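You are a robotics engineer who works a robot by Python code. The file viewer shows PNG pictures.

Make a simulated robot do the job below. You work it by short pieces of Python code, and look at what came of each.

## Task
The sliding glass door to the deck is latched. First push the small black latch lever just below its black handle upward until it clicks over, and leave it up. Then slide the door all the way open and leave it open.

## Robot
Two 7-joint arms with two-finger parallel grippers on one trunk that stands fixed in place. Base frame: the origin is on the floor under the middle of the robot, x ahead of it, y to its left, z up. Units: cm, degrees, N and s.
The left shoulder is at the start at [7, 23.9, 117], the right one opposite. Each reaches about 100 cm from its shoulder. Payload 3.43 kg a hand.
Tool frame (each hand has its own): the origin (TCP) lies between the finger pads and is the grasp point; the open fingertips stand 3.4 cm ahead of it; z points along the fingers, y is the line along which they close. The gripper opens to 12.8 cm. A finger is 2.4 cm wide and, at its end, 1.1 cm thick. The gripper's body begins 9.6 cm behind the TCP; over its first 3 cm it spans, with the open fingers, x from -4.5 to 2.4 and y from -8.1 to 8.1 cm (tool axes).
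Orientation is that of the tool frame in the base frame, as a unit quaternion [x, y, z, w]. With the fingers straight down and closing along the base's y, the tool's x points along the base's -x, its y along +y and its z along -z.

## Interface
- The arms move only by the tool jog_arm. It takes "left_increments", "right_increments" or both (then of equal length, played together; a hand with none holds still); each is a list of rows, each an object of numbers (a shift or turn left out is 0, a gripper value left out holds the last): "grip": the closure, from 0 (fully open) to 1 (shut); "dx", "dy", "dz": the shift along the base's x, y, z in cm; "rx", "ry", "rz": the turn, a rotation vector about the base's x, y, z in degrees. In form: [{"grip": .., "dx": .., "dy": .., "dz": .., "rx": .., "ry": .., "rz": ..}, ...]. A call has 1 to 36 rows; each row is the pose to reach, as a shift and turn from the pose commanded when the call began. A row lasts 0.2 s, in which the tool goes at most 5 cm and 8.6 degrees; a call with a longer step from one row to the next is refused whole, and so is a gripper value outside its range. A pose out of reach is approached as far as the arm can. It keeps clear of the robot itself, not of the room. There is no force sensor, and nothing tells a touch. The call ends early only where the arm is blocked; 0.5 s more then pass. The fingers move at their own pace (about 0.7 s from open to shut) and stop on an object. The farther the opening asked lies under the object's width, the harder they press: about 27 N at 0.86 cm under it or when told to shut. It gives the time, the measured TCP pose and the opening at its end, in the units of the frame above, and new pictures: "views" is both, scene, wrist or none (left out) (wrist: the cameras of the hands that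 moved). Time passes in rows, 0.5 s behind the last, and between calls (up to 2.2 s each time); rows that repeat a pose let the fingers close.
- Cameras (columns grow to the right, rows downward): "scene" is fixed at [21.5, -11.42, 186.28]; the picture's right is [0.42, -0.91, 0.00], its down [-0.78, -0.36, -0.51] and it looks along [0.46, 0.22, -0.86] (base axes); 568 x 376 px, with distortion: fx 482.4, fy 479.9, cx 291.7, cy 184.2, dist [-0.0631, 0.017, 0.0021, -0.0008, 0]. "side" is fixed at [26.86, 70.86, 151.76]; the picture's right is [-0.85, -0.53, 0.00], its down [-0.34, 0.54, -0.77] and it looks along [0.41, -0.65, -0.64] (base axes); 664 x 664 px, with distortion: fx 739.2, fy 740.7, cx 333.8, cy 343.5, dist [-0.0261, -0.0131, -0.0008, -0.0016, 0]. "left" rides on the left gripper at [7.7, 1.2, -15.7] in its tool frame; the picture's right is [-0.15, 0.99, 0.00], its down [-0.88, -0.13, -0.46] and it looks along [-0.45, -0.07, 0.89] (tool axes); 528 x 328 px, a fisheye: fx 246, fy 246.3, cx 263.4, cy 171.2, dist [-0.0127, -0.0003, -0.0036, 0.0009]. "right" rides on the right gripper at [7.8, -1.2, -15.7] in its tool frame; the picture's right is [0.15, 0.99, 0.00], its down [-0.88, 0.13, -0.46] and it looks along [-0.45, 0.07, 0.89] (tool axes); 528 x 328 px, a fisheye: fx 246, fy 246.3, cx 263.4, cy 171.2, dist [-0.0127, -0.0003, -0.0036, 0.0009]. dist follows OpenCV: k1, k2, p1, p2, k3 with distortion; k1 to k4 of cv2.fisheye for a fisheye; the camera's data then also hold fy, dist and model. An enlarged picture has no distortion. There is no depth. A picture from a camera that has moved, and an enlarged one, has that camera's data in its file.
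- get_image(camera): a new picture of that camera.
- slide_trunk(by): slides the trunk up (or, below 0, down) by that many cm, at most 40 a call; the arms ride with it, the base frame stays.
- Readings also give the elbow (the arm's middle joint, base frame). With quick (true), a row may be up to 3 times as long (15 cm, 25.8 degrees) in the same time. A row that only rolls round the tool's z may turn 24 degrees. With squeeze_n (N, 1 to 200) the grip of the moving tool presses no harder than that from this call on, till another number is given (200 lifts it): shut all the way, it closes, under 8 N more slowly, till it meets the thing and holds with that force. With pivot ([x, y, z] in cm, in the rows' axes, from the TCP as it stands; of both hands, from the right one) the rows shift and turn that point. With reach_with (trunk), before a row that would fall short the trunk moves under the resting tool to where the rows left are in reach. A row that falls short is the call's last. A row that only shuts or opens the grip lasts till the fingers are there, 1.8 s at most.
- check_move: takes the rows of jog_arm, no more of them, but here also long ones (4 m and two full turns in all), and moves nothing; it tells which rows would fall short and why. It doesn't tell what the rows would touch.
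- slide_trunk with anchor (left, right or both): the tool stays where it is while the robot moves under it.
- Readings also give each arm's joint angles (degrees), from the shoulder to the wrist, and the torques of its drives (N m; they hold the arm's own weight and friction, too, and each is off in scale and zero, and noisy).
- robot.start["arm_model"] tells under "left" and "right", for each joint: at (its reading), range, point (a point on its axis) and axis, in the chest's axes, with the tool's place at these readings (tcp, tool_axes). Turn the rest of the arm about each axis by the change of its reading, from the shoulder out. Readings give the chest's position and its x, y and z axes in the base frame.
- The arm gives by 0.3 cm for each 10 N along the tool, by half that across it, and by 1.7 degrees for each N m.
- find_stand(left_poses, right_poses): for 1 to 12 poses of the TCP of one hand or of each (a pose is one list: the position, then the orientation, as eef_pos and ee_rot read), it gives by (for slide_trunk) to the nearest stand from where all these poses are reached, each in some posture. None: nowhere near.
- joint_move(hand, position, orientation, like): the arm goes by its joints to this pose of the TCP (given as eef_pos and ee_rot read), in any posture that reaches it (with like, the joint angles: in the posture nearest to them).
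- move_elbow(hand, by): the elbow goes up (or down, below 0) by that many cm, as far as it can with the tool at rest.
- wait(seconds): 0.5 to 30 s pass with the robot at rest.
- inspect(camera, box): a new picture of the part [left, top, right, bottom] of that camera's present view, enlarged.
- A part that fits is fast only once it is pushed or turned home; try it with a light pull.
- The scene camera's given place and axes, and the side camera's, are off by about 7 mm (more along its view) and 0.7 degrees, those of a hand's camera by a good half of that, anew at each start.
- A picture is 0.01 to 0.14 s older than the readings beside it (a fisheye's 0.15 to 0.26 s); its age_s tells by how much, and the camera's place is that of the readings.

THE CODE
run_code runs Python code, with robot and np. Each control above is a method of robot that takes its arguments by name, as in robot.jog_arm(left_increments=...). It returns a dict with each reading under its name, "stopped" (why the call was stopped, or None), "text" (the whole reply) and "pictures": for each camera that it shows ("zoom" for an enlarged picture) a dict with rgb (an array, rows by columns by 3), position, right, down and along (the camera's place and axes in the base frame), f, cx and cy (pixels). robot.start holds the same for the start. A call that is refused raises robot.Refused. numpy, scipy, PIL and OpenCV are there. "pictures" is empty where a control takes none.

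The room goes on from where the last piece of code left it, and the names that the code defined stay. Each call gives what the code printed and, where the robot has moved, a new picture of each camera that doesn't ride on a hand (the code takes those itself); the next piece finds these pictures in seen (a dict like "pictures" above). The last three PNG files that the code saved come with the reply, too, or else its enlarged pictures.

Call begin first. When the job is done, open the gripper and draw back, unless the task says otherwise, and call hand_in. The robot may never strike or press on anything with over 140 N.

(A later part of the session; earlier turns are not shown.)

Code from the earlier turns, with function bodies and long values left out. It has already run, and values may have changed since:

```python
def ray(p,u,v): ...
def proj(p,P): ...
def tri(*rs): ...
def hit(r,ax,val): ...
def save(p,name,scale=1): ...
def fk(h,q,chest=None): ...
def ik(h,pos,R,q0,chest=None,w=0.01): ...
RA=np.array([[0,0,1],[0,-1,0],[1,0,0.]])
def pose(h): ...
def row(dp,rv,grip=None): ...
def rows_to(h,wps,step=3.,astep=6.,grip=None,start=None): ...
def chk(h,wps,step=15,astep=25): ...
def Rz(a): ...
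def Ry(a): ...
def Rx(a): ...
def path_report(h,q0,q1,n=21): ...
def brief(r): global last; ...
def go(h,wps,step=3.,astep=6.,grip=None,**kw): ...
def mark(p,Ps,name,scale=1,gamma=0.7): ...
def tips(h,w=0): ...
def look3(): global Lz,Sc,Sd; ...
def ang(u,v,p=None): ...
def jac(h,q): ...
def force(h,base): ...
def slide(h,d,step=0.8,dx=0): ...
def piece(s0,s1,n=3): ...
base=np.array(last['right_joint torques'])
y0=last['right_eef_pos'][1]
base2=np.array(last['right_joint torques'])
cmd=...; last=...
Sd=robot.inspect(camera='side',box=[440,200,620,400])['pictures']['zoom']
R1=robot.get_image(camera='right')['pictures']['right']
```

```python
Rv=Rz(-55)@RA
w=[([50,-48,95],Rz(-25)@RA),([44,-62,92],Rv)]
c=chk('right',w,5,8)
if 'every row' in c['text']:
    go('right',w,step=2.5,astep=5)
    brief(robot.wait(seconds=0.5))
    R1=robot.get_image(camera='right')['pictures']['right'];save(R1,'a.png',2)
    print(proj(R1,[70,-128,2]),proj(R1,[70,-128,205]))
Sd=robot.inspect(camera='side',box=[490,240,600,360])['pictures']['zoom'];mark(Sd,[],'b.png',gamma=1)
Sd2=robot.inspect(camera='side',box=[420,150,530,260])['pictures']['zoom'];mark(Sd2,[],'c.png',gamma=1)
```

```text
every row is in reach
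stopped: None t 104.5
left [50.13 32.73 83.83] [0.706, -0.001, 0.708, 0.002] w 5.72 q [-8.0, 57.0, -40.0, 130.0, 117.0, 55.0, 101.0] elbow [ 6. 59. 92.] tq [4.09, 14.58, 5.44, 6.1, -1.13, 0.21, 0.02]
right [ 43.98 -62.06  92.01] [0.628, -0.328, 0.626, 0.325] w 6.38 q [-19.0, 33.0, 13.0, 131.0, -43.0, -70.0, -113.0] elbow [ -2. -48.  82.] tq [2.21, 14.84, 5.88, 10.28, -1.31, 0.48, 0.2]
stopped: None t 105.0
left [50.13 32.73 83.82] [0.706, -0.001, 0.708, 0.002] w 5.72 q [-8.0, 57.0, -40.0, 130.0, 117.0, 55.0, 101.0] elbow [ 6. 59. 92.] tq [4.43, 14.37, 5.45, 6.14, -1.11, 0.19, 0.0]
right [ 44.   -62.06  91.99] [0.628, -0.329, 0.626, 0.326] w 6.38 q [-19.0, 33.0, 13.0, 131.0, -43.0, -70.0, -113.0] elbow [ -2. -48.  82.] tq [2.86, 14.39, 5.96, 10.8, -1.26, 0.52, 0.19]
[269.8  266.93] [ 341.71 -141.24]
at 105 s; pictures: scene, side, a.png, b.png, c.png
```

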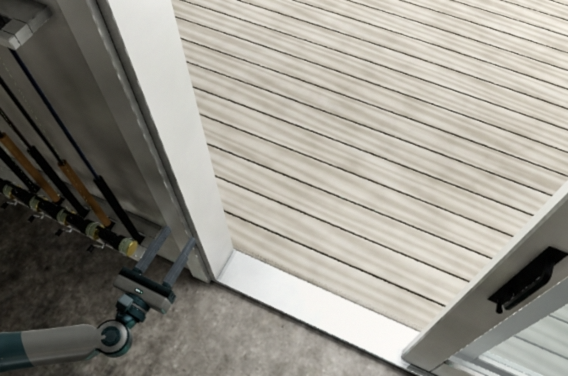

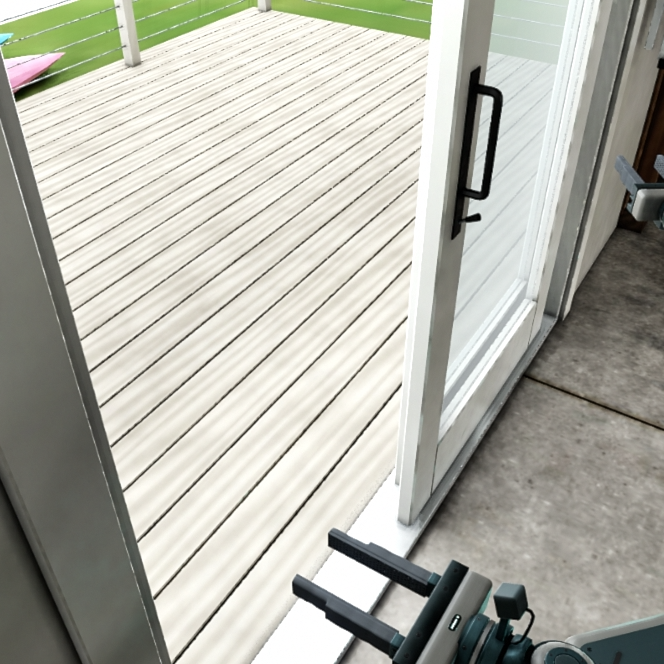

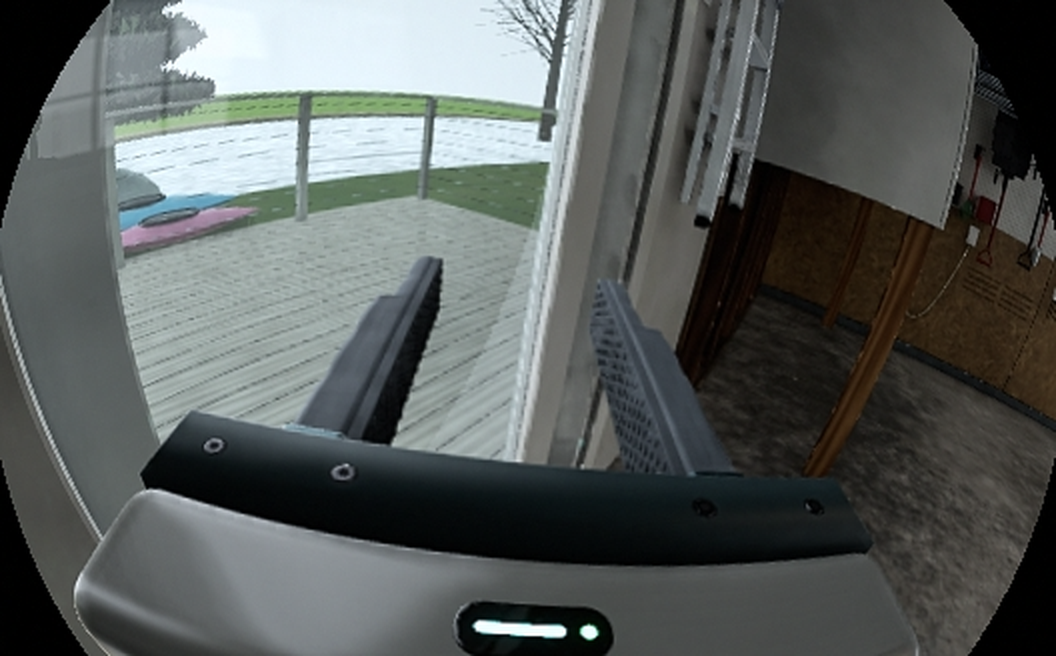

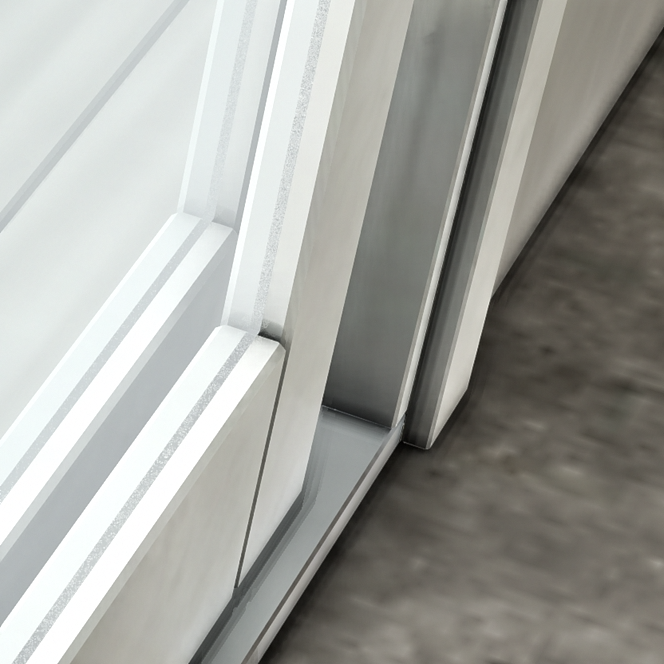

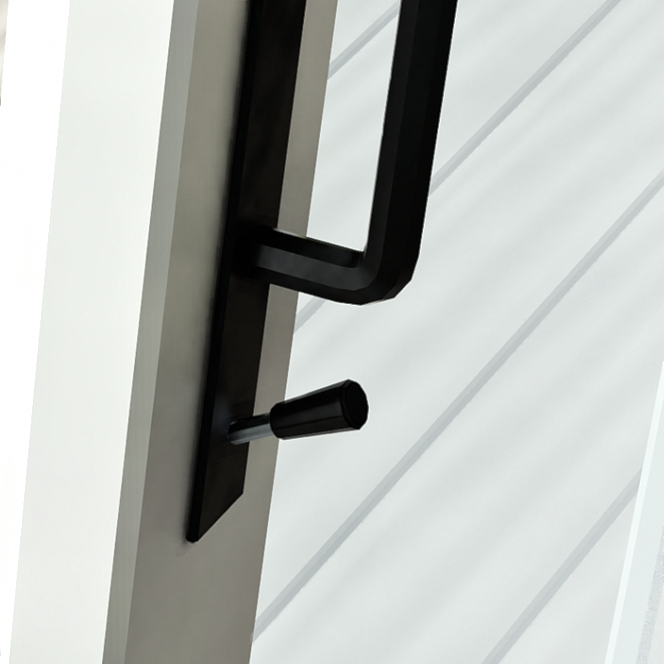

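```python
brief(robot.jog_arm(left_increments=[{'grip':0}],right_increments=[{'grip':0}]))
brief(robot.wait(seconds=2))
Sd3=robot.inspect(camera='side',box=[420,150,530,260])['pictures']['zoom'];mark(Sd3,[],'c.png',gamma=1)
k=hit(ray(Sd3,354,405),1,-38.5);b=hit(ray(Sd3,230,433),1,-38.5)
print('lever angle',np.degrees(np.arctan2(k[2]-b[2],b[0]-k[0])))
```

```text
stopped: None t 106.1
left [50.12 32.73 83.86] [0.707, -0.001, 0.707, 0.002] w 12.79 q [-8.0, 57.0, -40.0, 130.0, 117.0, 55.0, 100.0] elbow [ 6. 59. 92.] tq [4.84, 14.36, 5.58, 6.28, -1.06, 0.12, 0.0]
right [ 43.98 -61.97  92.04] [0.628, -0.329, 0.625, 0.326] w 12.82 q [-19.0, 33.0, 13.0, 131.0, -43.0, -70.0, -113.0] elbow [ -1. -48.  82.] tq [2.51, 15.16, 6.14, 10.7, -1.28, 0.52, 0.2]
stopped: None t 108.1
left [50.14 32.74 83.86] [0.707, -0.001, 0.707, 0.002] w 12.79 q [-8.0, 57.0, -40.0, 130.0, 117.0, 55.0, 100.0] elbow [ 6. 59. 92.] tq [4.46, 14.53, 5.47, 6.08, -1.14, 0.17, -0.02]
right [ 43.98 -61.97  92.04] [0.628, -0.329, 0.625, 0.327] w 12.82 q [-19.0, 33.0, 13.0, 131.0, -43.0, -70.0, -113.0] elbow [ -1. -48.  82.] tq [2.42, 15.01, 5.99, 10.72, -1.3, 0.49, 0.22]
lever angle 29.34154952074846
at 108 s; pictures: scene, side, c.png
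```

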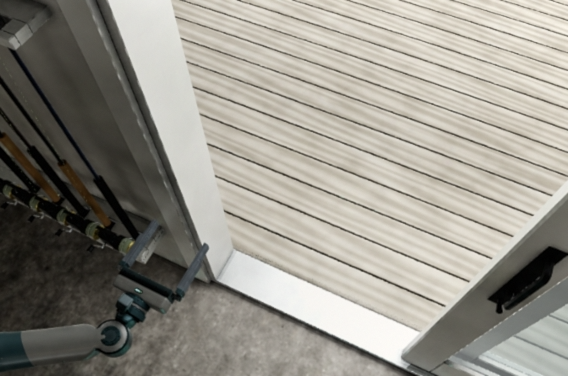

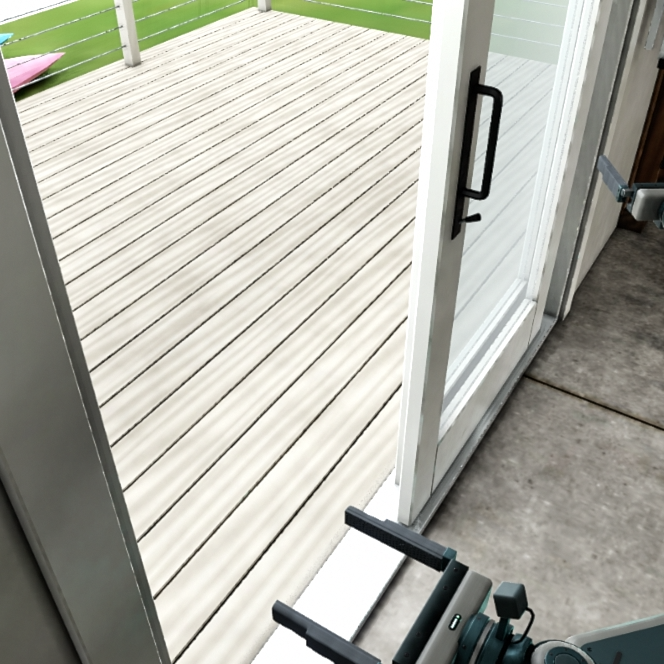

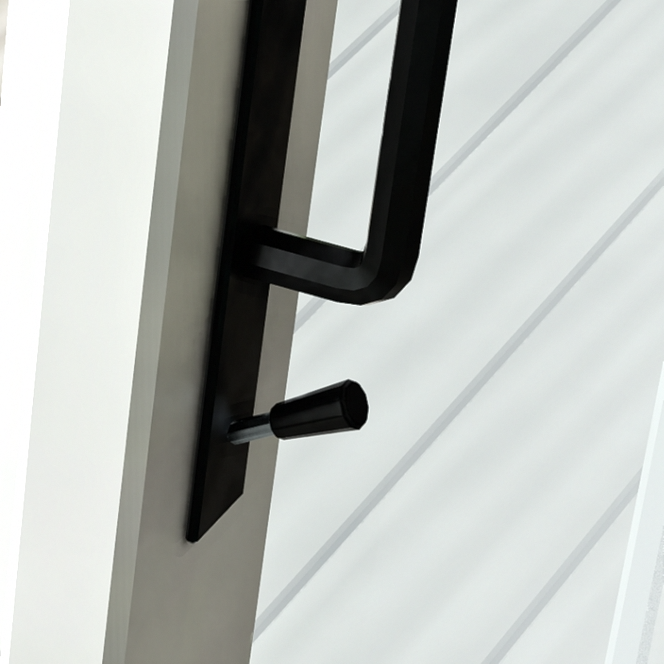

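Request:
hand_in()

```text
Handed in.
```

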